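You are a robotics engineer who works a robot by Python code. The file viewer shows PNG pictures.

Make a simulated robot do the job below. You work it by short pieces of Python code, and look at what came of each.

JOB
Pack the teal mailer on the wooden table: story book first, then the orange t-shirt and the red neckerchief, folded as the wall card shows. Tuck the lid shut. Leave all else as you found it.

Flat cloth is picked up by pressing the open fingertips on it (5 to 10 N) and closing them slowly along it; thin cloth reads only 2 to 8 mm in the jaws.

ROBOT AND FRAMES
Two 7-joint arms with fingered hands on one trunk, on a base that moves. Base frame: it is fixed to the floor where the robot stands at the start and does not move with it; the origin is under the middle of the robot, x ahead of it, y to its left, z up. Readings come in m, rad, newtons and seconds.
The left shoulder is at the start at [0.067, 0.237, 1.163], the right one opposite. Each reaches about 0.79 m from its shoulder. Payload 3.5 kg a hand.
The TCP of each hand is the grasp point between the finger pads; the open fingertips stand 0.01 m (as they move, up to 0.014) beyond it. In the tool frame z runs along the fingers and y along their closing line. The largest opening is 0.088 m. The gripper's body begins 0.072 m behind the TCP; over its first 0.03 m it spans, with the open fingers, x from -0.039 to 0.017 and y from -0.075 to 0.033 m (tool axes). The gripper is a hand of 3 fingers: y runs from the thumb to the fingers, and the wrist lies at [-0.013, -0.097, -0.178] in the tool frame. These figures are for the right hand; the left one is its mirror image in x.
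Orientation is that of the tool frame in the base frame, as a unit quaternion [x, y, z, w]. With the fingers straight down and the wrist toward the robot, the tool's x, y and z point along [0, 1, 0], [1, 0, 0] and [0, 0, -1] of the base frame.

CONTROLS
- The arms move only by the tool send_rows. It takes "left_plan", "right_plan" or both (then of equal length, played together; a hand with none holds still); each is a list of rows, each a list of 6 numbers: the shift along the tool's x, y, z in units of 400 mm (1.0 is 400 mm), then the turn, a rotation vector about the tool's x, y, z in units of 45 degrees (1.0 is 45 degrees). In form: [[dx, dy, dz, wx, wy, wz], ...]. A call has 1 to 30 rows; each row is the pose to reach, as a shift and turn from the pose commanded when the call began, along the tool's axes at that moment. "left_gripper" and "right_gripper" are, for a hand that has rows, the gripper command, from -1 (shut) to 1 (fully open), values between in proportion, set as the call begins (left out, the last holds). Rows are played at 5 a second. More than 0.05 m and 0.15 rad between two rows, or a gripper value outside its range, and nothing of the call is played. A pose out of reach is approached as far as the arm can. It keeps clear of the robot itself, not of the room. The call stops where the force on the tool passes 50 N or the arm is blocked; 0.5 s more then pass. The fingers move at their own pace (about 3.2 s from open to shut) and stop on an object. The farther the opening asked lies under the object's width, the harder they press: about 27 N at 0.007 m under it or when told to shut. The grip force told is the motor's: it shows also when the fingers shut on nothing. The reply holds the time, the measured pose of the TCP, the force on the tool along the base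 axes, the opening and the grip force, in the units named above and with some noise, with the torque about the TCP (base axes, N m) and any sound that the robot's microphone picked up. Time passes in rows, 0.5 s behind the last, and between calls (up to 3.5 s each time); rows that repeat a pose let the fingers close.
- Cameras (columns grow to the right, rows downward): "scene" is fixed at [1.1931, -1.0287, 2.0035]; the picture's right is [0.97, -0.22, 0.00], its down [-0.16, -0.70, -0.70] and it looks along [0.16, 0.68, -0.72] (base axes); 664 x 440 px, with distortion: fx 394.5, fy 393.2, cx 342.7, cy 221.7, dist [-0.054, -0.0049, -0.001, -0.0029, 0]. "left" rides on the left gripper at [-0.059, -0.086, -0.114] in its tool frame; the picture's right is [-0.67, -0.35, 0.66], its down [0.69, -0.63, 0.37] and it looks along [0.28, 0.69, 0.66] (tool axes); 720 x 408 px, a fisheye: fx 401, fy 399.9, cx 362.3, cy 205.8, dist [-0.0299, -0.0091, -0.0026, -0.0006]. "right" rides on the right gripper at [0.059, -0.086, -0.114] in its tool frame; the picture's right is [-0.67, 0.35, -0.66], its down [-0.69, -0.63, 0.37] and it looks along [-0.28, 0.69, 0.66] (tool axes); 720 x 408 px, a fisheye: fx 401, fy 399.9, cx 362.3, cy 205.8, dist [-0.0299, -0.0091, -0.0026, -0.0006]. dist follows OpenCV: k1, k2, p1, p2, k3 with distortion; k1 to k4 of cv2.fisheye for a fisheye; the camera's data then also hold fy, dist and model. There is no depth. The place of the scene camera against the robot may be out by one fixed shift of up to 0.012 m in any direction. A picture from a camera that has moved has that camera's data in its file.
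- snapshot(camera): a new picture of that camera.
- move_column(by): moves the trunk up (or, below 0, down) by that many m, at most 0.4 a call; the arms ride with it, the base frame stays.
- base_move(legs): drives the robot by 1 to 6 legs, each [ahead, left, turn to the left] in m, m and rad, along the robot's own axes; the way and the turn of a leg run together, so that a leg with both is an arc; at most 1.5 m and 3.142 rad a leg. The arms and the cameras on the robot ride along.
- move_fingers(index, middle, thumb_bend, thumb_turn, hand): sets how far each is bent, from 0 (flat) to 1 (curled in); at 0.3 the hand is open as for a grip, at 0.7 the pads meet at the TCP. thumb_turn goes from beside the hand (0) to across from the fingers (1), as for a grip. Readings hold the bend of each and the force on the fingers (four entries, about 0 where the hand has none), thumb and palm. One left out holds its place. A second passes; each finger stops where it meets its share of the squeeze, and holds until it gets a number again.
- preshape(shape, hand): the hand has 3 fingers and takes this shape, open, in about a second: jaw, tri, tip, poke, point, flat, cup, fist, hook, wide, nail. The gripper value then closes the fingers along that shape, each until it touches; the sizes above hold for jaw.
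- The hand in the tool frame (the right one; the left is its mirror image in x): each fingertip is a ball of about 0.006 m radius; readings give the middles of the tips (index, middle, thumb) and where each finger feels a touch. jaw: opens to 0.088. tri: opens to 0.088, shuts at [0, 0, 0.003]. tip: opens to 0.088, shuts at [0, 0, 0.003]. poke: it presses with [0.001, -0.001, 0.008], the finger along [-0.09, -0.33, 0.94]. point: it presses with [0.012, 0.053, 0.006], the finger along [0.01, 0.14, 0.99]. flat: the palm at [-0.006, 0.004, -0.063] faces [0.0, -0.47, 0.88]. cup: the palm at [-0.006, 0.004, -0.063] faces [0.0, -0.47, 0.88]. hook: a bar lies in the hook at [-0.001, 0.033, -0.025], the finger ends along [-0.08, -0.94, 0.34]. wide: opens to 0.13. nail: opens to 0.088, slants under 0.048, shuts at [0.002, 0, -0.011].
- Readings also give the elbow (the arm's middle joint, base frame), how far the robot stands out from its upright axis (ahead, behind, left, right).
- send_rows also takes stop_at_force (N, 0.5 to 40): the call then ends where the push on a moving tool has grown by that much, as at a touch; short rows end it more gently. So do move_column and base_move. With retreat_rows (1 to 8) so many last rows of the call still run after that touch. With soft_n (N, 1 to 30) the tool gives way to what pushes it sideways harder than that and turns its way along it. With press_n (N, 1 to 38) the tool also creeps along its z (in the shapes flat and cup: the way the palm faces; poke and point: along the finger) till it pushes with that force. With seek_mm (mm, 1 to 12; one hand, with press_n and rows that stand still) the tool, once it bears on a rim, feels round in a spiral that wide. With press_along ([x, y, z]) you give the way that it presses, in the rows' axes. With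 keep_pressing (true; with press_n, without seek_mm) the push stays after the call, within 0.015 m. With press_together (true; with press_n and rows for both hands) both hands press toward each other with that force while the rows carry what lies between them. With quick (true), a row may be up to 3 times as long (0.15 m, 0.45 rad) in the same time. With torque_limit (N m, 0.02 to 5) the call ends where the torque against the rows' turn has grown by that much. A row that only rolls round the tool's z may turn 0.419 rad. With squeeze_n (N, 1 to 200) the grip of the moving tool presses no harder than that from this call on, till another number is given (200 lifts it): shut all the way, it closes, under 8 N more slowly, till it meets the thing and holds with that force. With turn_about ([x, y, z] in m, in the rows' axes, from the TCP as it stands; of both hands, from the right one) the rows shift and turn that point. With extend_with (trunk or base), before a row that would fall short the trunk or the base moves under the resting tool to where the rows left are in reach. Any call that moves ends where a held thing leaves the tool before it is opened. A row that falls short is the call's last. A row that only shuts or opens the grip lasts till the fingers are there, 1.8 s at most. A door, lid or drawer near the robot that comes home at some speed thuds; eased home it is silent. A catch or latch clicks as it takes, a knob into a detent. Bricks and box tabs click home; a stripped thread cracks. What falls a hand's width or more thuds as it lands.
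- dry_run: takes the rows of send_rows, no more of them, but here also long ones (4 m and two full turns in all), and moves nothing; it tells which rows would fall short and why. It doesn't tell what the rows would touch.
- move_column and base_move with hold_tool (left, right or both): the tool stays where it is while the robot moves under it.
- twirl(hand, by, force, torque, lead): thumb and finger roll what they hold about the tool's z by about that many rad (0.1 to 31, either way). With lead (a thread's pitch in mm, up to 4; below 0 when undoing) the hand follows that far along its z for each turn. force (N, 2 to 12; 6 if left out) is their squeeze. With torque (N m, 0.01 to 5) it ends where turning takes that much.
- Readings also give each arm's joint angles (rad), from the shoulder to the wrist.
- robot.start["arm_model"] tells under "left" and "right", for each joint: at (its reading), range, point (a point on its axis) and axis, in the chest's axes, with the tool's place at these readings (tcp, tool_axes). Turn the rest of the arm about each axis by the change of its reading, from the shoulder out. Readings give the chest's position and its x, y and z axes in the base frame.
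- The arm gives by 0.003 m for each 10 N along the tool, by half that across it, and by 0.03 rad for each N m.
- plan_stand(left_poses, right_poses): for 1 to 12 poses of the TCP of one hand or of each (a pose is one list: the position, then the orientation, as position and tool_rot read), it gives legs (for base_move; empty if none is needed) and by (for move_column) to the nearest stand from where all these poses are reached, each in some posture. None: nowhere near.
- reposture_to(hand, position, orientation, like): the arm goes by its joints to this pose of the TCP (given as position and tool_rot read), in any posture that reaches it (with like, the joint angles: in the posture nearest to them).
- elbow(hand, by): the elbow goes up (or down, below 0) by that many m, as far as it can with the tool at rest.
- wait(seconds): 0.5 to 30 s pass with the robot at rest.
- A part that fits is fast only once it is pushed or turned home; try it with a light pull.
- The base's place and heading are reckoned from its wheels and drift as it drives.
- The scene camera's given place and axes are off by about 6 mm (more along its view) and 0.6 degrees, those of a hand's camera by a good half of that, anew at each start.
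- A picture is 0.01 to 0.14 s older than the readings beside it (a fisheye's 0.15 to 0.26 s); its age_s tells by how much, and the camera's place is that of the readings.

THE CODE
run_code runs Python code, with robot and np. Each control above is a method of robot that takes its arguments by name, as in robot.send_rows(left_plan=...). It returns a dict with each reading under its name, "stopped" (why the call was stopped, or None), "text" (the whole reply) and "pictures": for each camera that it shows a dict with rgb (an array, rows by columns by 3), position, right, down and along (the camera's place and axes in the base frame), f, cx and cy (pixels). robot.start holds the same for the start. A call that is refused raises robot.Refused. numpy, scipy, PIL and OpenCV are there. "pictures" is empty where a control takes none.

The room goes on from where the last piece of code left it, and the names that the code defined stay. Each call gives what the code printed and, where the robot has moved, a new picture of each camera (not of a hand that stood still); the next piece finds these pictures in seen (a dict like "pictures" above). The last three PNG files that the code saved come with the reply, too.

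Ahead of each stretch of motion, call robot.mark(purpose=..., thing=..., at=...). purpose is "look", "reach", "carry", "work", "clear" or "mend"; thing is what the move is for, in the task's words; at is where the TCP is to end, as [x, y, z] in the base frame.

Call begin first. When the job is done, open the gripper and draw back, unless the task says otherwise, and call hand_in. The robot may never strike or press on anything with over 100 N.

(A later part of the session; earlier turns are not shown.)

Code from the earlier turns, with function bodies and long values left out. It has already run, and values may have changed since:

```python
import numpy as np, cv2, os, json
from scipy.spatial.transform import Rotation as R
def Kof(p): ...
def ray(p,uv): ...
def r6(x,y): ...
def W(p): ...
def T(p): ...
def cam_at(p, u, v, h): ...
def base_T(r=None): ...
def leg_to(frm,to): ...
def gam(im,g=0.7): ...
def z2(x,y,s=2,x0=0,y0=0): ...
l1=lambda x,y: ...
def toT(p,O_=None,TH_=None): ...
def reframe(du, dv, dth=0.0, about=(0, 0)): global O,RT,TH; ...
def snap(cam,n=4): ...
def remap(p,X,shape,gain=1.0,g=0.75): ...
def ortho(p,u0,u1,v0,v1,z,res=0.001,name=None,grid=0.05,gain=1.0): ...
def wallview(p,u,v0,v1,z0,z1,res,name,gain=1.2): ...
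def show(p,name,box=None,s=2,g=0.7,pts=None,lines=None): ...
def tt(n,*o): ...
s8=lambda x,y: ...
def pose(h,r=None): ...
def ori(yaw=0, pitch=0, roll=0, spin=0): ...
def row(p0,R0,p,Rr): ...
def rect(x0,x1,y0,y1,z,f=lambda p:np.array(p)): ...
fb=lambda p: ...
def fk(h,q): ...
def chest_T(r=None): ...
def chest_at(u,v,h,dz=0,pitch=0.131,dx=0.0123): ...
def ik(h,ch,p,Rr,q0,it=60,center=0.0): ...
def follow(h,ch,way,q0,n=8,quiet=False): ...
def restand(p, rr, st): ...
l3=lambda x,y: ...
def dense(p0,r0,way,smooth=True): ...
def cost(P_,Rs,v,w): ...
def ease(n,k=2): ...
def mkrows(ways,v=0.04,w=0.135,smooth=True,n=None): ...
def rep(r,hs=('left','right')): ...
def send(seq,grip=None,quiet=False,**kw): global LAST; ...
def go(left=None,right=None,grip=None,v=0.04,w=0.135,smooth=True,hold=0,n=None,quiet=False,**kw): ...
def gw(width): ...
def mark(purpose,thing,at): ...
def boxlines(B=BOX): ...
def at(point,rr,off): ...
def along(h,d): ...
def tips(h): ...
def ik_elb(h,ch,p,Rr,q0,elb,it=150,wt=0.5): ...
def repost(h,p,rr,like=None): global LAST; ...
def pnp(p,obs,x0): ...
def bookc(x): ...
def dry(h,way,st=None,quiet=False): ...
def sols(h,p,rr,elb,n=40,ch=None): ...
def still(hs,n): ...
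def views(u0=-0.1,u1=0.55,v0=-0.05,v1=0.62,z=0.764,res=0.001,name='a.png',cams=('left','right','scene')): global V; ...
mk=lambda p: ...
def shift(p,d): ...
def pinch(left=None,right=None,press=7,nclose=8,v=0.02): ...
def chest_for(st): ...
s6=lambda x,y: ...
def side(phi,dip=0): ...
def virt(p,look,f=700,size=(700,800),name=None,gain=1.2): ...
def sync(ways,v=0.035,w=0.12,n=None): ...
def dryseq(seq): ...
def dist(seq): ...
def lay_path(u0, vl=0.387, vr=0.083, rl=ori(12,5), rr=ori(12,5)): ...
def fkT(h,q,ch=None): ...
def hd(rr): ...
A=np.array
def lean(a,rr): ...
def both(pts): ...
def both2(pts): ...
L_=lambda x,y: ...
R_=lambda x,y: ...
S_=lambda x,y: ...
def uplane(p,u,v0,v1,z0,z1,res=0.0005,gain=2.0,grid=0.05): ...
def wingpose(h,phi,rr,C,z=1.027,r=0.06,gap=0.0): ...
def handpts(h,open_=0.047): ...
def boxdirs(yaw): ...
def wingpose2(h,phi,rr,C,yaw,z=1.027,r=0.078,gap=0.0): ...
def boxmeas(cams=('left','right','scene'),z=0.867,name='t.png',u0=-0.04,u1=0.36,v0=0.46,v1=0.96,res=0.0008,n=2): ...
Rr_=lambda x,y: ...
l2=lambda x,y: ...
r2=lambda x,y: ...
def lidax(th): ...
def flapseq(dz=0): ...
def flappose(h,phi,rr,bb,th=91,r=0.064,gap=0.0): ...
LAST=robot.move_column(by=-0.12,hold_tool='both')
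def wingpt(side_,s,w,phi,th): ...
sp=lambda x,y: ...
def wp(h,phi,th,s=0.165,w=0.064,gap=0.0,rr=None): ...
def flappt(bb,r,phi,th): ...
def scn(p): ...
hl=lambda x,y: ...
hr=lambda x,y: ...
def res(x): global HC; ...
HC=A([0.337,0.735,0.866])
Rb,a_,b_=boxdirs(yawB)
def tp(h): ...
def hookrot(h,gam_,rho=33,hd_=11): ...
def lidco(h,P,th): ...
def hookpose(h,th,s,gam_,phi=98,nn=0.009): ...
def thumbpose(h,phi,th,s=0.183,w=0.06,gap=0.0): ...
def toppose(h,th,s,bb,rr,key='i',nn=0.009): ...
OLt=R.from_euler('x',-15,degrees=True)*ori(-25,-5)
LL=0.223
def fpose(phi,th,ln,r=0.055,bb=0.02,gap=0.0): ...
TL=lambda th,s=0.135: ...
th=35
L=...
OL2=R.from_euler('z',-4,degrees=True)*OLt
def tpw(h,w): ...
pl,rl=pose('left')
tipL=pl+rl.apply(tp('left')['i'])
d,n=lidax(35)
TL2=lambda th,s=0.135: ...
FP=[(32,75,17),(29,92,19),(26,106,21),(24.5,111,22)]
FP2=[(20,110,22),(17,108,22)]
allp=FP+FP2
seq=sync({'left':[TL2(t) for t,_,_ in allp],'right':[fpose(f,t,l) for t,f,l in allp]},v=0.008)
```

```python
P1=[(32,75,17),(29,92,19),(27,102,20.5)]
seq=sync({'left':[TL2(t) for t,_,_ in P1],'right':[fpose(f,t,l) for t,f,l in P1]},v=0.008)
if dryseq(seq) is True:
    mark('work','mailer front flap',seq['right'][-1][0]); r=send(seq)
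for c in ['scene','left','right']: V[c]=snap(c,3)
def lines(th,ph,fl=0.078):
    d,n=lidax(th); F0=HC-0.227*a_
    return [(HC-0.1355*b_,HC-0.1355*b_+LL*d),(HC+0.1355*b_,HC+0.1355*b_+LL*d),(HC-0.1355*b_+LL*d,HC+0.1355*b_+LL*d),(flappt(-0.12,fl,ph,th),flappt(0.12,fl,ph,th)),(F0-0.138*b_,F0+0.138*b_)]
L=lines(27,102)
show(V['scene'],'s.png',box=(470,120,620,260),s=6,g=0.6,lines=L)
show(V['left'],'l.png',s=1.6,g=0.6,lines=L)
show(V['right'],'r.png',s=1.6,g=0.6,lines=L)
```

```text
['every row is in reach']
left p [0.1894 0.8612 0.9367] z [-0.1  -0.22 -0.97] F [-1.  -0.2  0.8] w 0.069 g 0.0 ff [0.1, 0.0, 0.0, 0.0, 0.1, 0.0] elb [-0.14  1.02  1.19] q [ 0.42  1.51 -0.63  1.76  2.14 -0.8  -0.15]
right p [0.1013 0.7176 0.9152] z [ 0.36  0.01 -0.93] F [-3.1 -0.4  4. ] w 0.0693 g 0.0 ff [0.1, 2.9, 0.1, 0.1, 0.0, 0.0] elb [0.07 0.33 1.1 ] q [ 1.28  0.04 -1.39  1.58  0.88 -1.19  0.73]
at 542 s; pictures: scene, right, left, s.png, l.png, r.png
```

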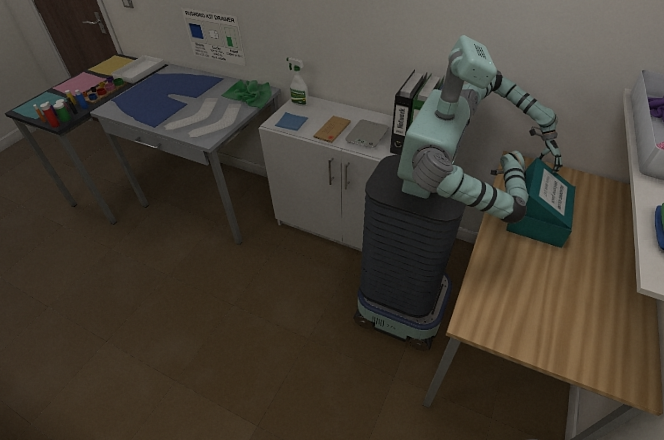

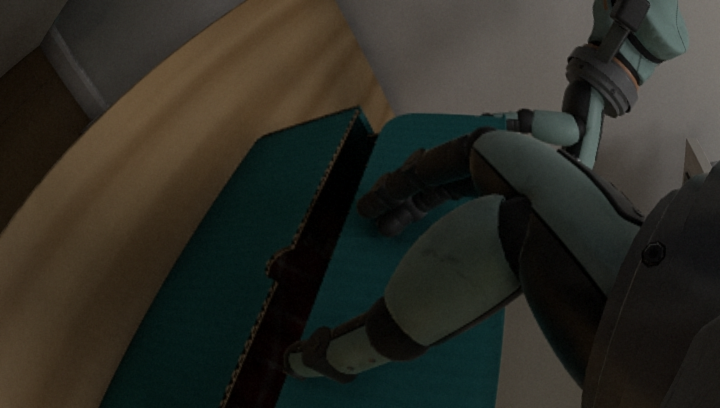

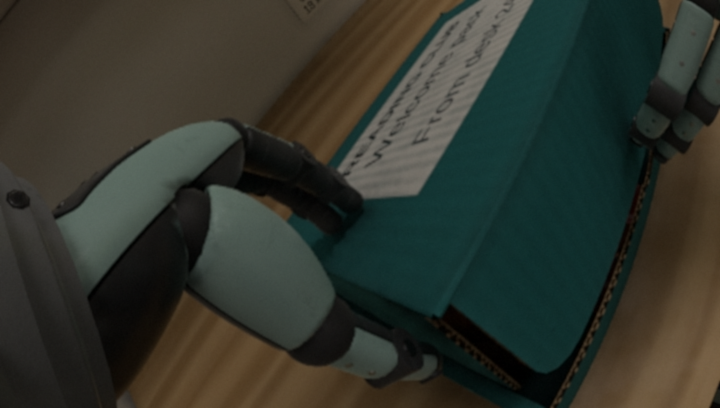

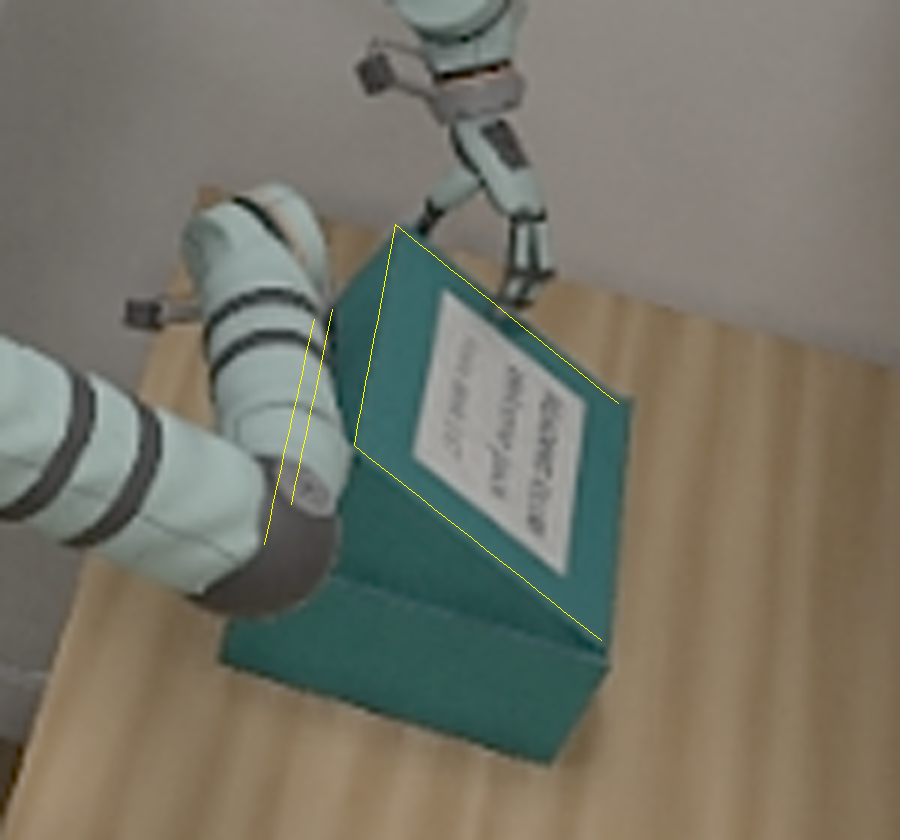

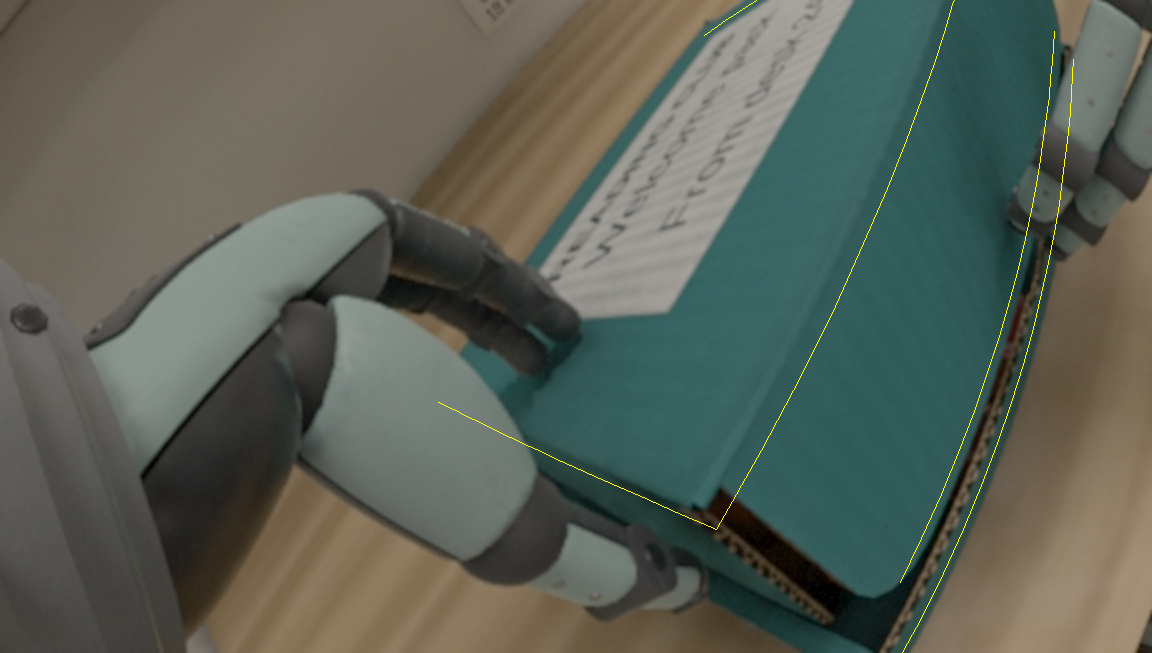

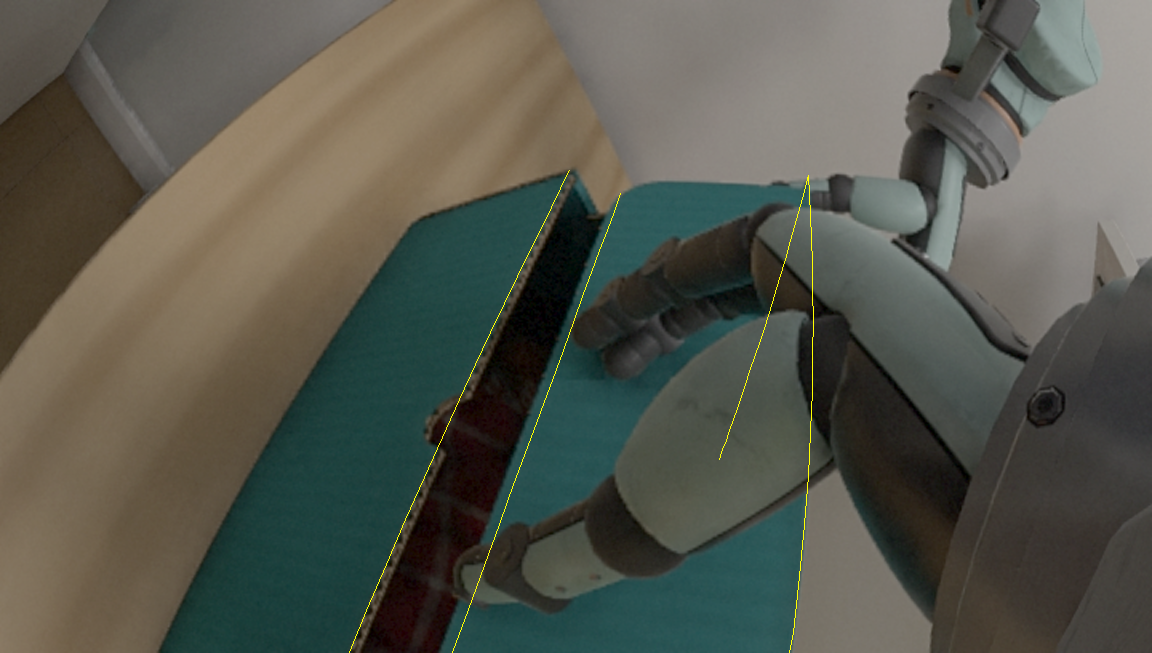

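```python
show(V['left'],'l.png',box=(420,150,720,408),s=4,g=0.5)
show(V['right'],'r.png',box=(200,90,520,408),s=3.5,g=0.5)
```

```text
at 542 s; pictures: l.png, r.png
```

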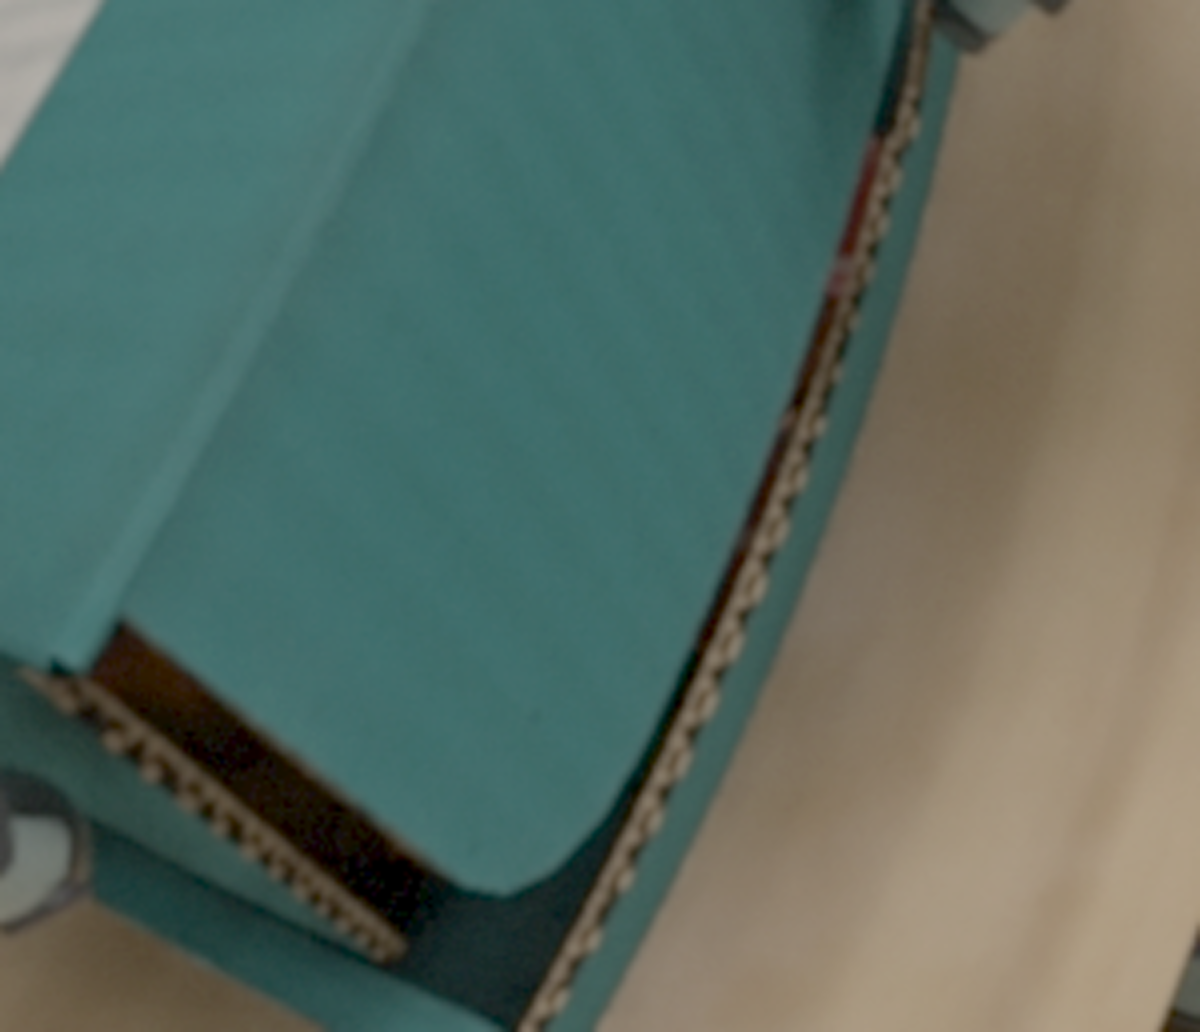

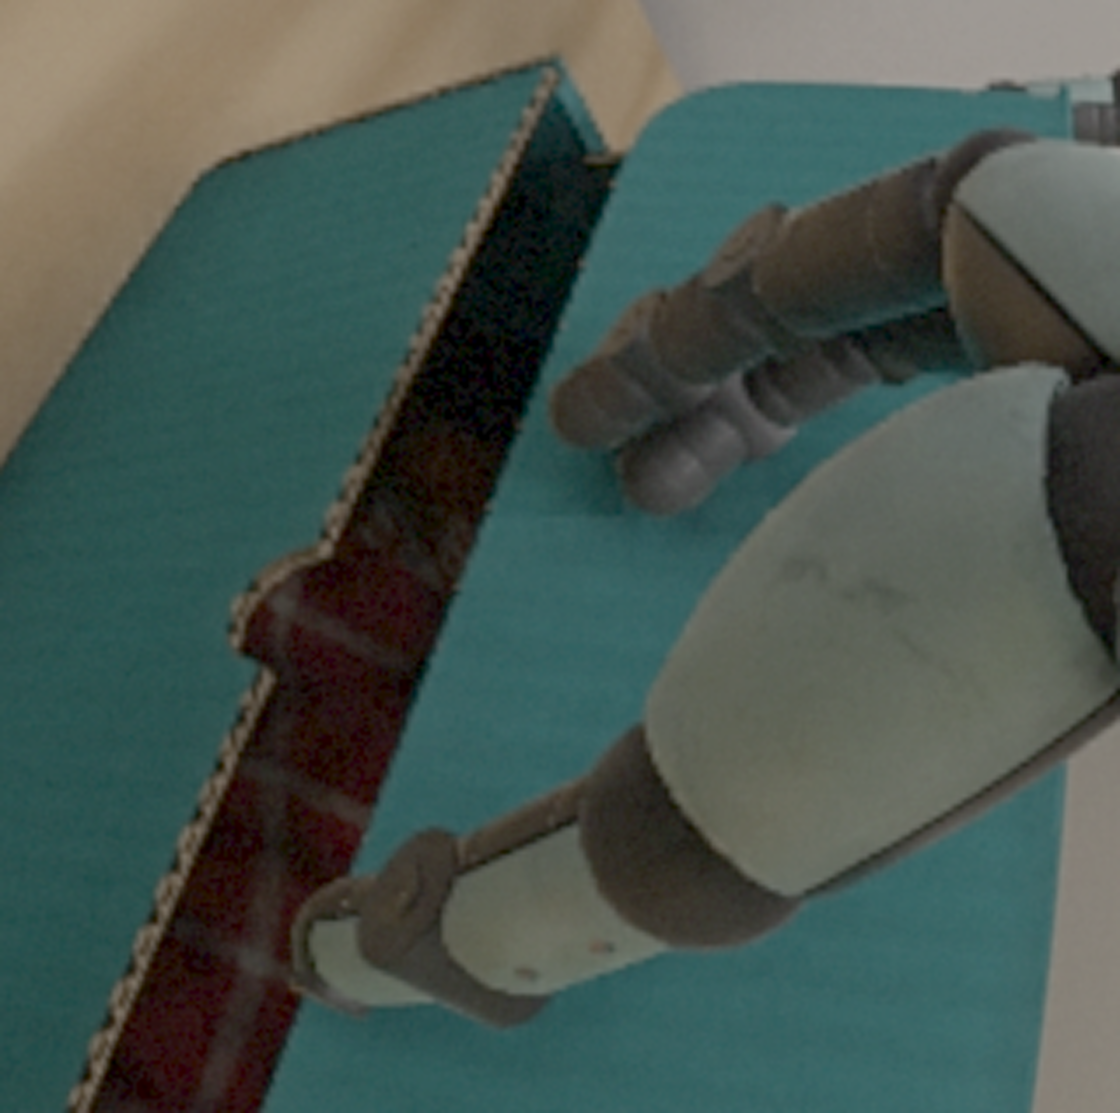

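```python
from scipy.optimize import least_squares
def px(pts,box,s): return A([[(x+0.5)/s-0.5+box[0],(y+0.5)/s-0.5+box[1]] for x,y in pts])
bl=(420,150); br=(200,90)
E={'wall':(px([(517,1025),(610,840),(700,665),(775,490),(845,290),(895,110)],bl,4),px([(555,85),(450,300),(345,520),(255,720),(160,940),(95,1100)],br,3.5)),
   'tip':(px([(635,770),(700,635),(770,450),(830,275),(875,135)],bl,4),px([(605,200),(545,360),(490,510),(420,665),(355,860),(265,1100)],br,3.5)),
   'crease':(px([(120,615),(225,410),(330,210),(430,10)],bl,4),px([(1072,110),(1066,780),(1050,950),(1035,1100)],br,3.5))}
def fitline(pl_,pr_,x0):
    def res(x):
        P0=A([x[0],0.735,x[1]]); dd=A([-np.sin(x[2]),np.cos(x[2]),0]); o=[]
        for cam,uv in (('left',pl_),('right',pr_)):
            rs=ray(V[cam],uv); c=V[cam]['position']
            for q in rs:
                nn=np.cross(q,dd); nn/=np.linalg.norm(nn); o.append((P0-c)@nn)
        return o
    s=least_squares(res,x0); return s.x,np.abs(s.fun).max()
for k,(a,b) in E.items():
    x,e=fitline(a,b,[0.12,0.9,0]); print(k,x[:2].round(4),np.degrees(x[2]).round(1),round(e,4))
print(tips('right'),tips('left'))
print(V['left']['position'],V['right']['position'])
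```

```text
wall [0.1155 0.8645] -0.7 0.0008
tip [0.115  0.8905] -0.4 0.0008
crease [0.1428 0.9666] 0.3 0.0003
[[0.1028 0.7558 0.9118]
 [0.1163 0.7554 0.917 ]
 [0.0972 0.6779 0.9107]] [[0.2207 0.8372 0.9356]
 [0.2271 0.8483 0.9312]
 [0.1546 0.8801 0.9326]]
[0.0974 0.8797 1.058 ] [-0.0035  0.6392  0.9954]
at 542 s; pictures: none, as the robot has not moved
```

```python
HC=A([0.342,0.735,0.866])
s0=(tips('left')[0]-HC)@lidax(26.8)[0]; print(s0)
P2=[(24.6,25.5,99.5,0.054,21),(22.2,23.2,104,0.051,21.5)]
seq=sync({'left':[TL2(t,s=0.141) for t,*_ in P2],'right':[fpose(f,t,l,r=r_) for _,t,f,r_,l in P2]},v=0.005)
print(pose('left')[0],[x[0].round(4) for x in seq['left']]); print(pose('right')[0],[x[0].round(4) for x in seq['right']])
if dryseq(seq) is True:
    mark('work','mailer front flap and lid',seq['right'][-1][0]); r=send(seq)
for c in ['scene','left','right']: V[c]=snap(c,3)
L=lines(23,104,0.081)
show(V['scene'],'s.png',box=(470,120,620,260),s=6,g=0.6,lines=L)
show(V['left'],'l.png',s=1.6,g=0.6,lines=L)
show(V['right'],'r.png',s=1.6,g=0.6,lines=L)
```

```text
0.1396925835962359
[0.1894 0.8612 0.9367] [array([0.1868, 0.8621, 0.9346]), array([0.185 , 0.8621, 0.932 ]), array([0.1838, 0.8621, 0.9289])]
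[0.1013 0.7176 0.9152] [array([0.1031, 0.7172, 0.9111]), array([0.1048, 0.7171, 0.907 ]), array([0.1063, 0.7171, 0.9028])]
['every row is in reach']
left p [0.1843 0.8624 0.9302] z [-0.09 -0.22 -0.97] F [ 1.7 -0.4  4.9] w 0.069 g 0.0 ff [0.3, 3.2, 0.0, 0.0, 0.0, 0.0] elb [-0.14  1.02  1.19] q [ 0.39  1.51 -0.62  1.77  2.14 -0.77 -0.18]
right p [0.1058 0.7173 0.9022] z [ 0.37 -0.   -0.93] F [-3.5  0.9  1.7] w 0.0693 g 0.0 ff [0.0, 3.1, 0.0, 0.0, 0.0, 0.1] elb [0.07 0.33 1.1 ] q [ 1.26  0.03 -1.4   1.55  0.84 -1.16  0.71]
at 544 s; pictures: scene, right, left, s.png, l.png, r.png
```

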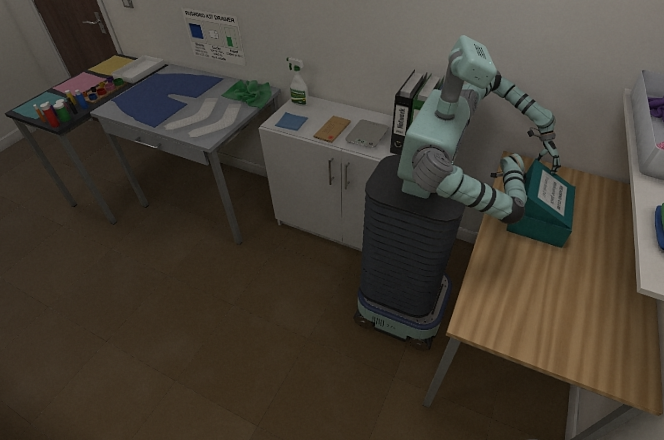

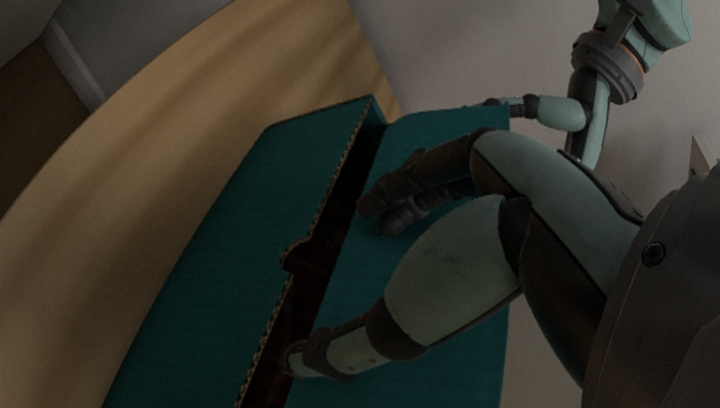

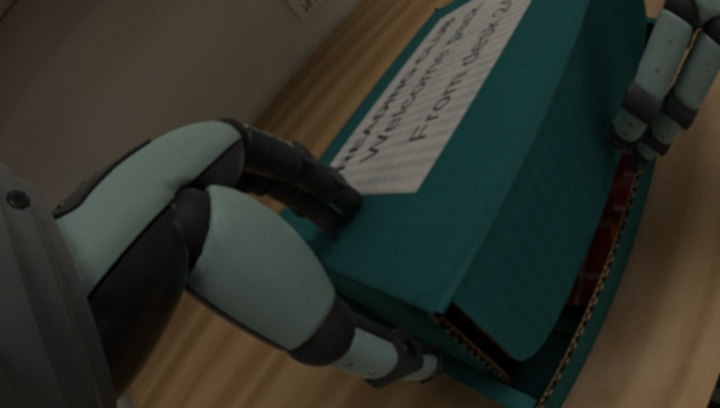

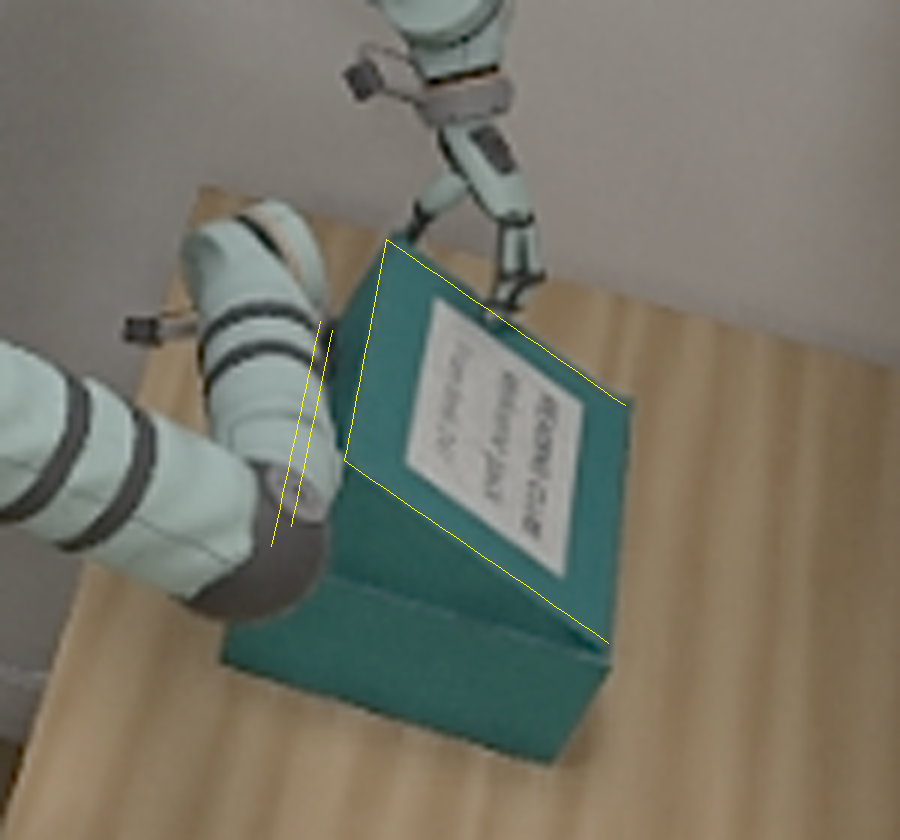

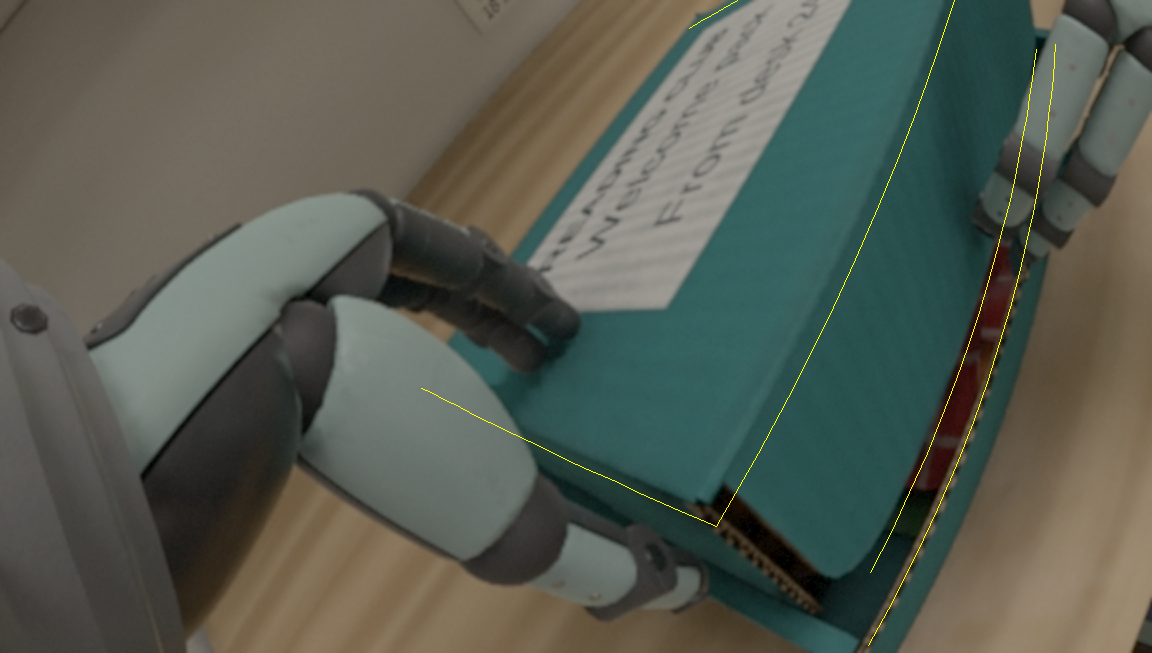

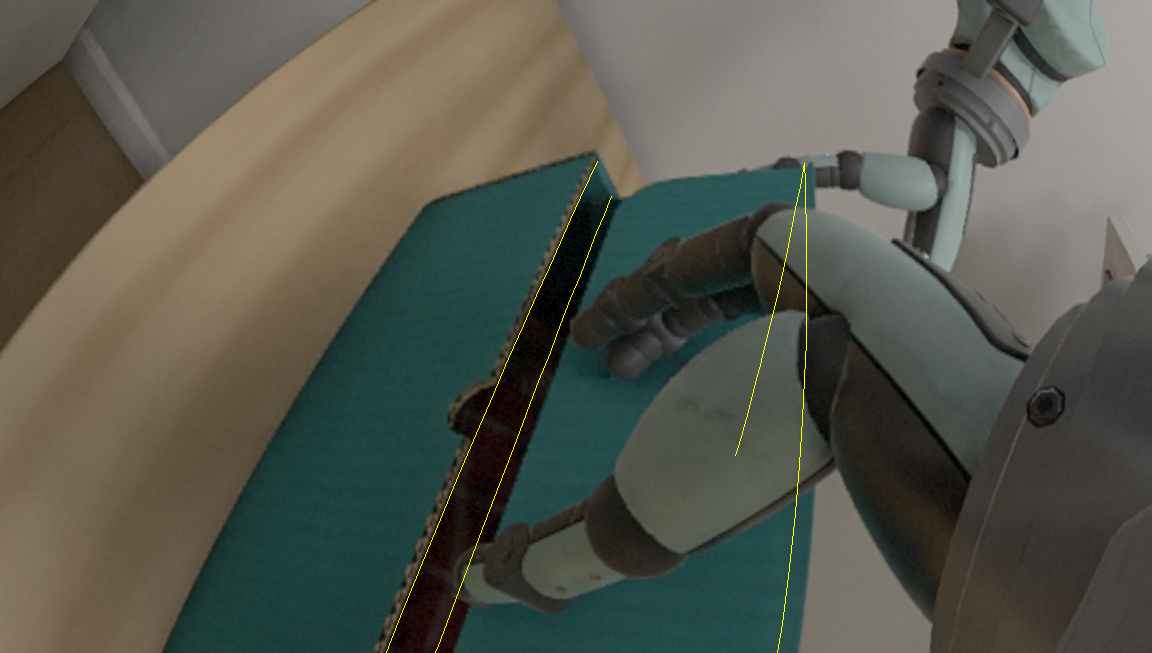

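```python
P3=[(19,20,104,0.049,22),(15.2,16.3,101,0.046,22)]
seq=sync({'left':[TL2(t,s=0.141) for t,*_ in P3],'right':[fpose(f,t,l,r=r_) for _,t,f,r_,l in P3]},v=0.006)
if dryseq(seq) is True:
    mark('work','mailer front flap and lid',seq['right'][-1][0]); r=send(seq)
print(tips('right'),tips('left'))
for c in ['scene','left','right']: V[c]=snap(c,3)
L=lines(16.3,101,0.081)
show(V['scene'],'s.png',box=(470,120,620,260),s=6,g=0.6,lines=L)
show(V['left'],'l.png',s=1.6,g=0.6)
show(V['right'],'r.png',s=1.6,g=0.6)
```

```text
['every row is in reach']
left p [0.1779 0.8616 0.914 ] z [-0.09 -0.21 -0.97] F [ 1.8 -0.   7. ] w 0.0687 g 0.0 ff [0.1, 5.1, 0.0, 0.0, 0.0, 0.0] elb [-0.15  1.02  1.18] q [ 0.35  1.49 -0.62  1.78  2.09 -0.72 -0.19]
right p [0.1013 0.7167 0.8809] z [ 0.37 -0.   -0.93] F [-3.5 -0.9  1. ] w 0.0693 g 0.1 ff [0.0, 3.2, 0.0, 0.0, 0.0, 0.1] elb [0.06 0.33 1.08] q [ 1.22  0.01 -1.44  1.52  0.78 -1.13  0.72]
[[0.1032 0.7549 0.8772]
 [0.1151 0.7529 0.8824]
 [0.0969 0.677  0.8766]] [[0.2086 0.838  0.9137]
 [0.2168 0.8487 0.9089]
 [0.143  0.8803 0.9095]]
at 545 s; pictures: scene, right, left, s.png, l.png, r.png
```

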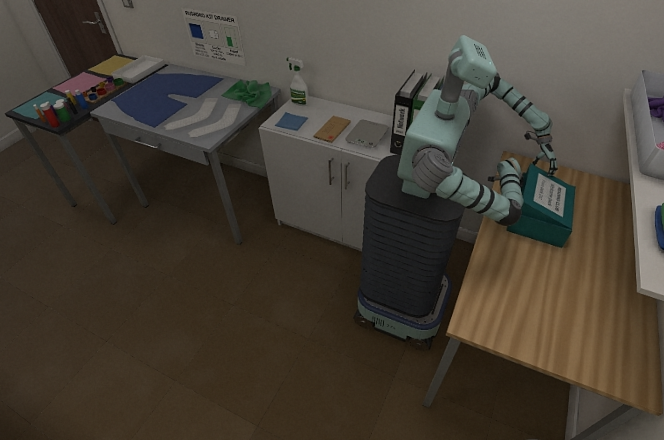

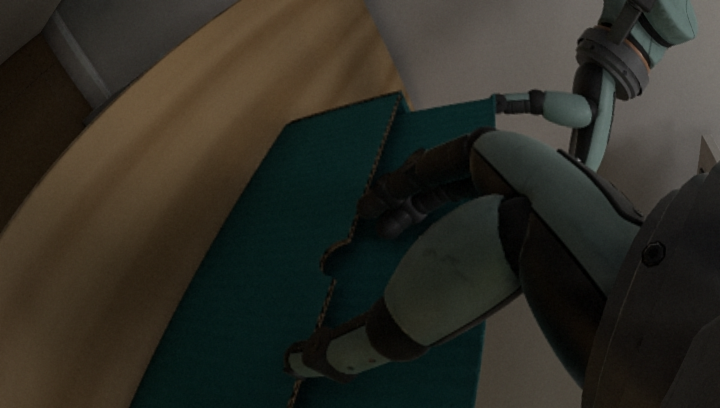

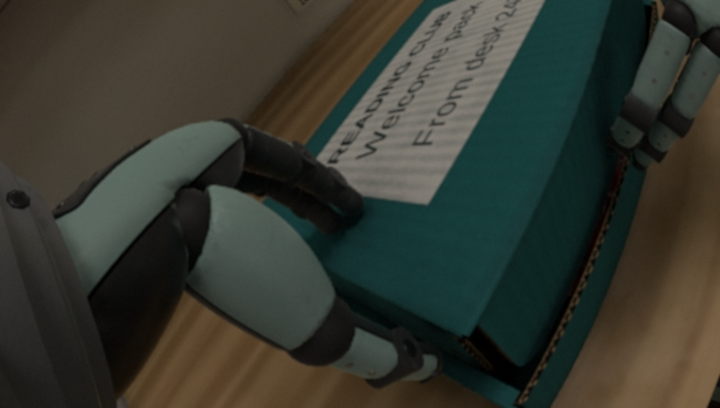

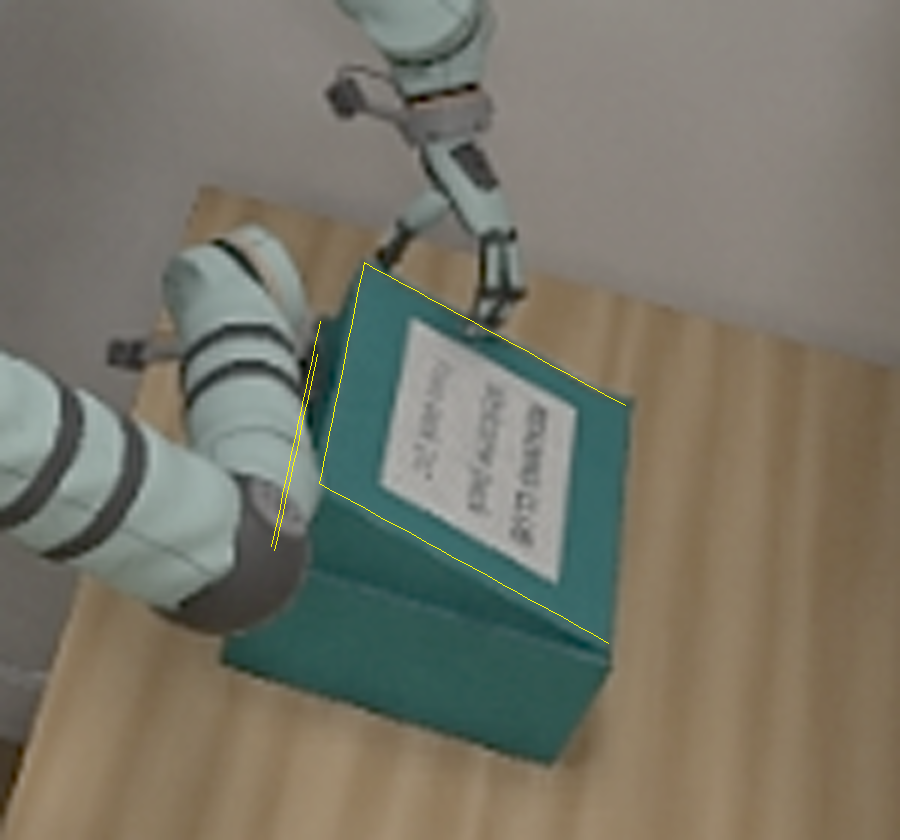

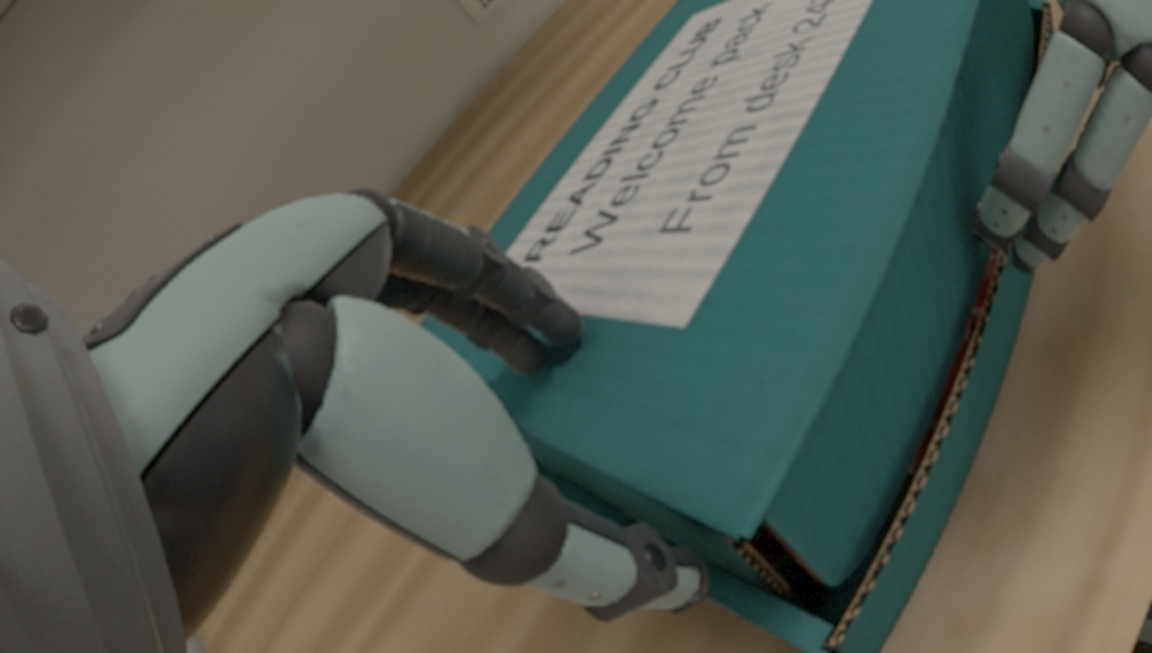

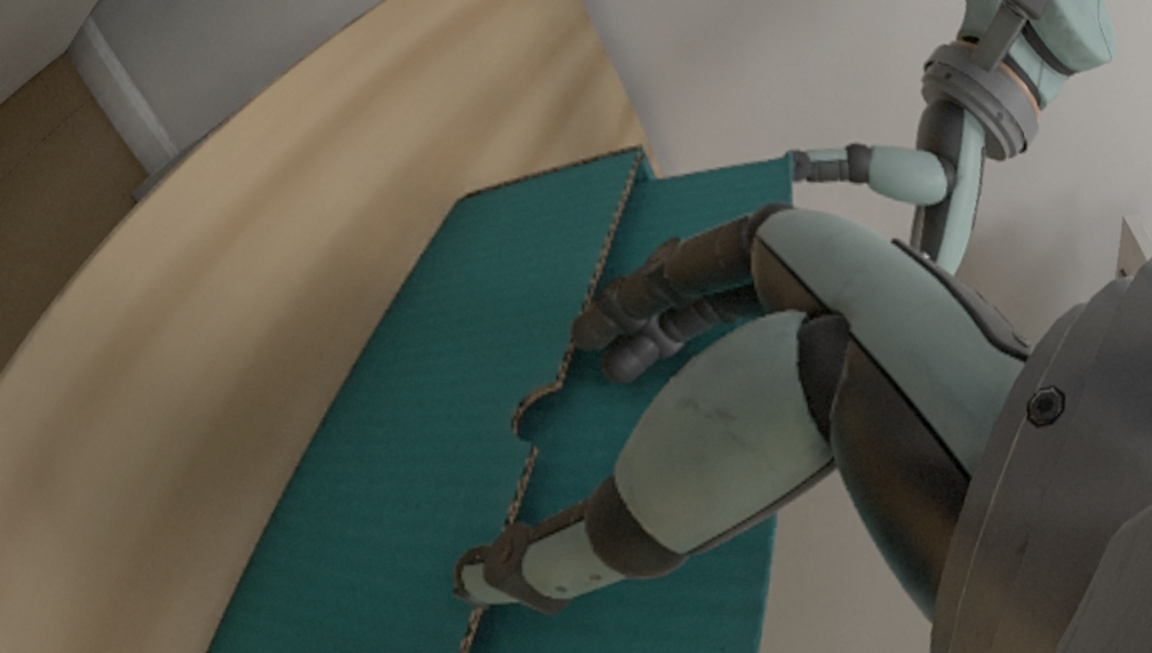

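```python
ORp=lean(20,ori(82,0))
ways={'left':[TL2(14,s=0.141),TL2(9,s=0.141),TL2(4.5,s=0.141)],'right':[(A([0.088,0.717,0.889]),ORp),(A([0.098,0.717,0.920]),ORp),(A([0.140,0.717,0.908]),ORp)]}
seq=sync(ways,v=0.012)
print(len(seq['left']))
if dryseq(seq) is True:
    mark('work','mailer lid',seq['left'][-1][0]); r=send(seq,stop_at_force=12)
print(tips('right'),tips('left'))
for c in ['scene','left','right']: V[c]=snap(c,3)
L=lines(5,90,0.081)[:3]
show(V['scene'],'s.png',box=(470,120,620,260),s=6,g=0.6,lines=L)
show(V['left'],'l.png',s=1.6,g=0.6)
show(V['right'],'r.png',s=1.6,g=0.6)
```

```text
10
['every row is in reach']
left p [0.1706 0.8626 0.886 ] z [-0.1  -0.22 -0.97] F [-2.  -2.2  5.7] w 0.0681 g 0.1 ff [0.1, 3.4, 0.0, 0.0, 0.0, 0.1] elb [-0.15  1.02  1.17] q [ 0.31  1.44 -0.63  1.74  2.08 -0.71 -0.25]
right p [0.1408 0.7171 0.9086] z [ 0.34  0.01 -0.94] F [-2.8 -0.   0.6] w 0.0693 g 0.0 ff [0.0, 0.1, 0.0, 0.0, 0.1, 0.0] elb [0.07 0.33 1.11] q [ 1.3   0.05 -1.37  1.45  0.93 -1.05  0.58]
[[0.1424 0.7554 0.9052]
 [0.1549 0.755  0.911 ]
 [0.1365 0.6774 0.9041]] [[0.2011 0.8387 0.8854]
 [0.2087 0.8503 0.8822]
 [0.1358 0.8815 0.8818]]
at 549 s; pictures: scene, right, left, s.png, l.png, r.png
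```

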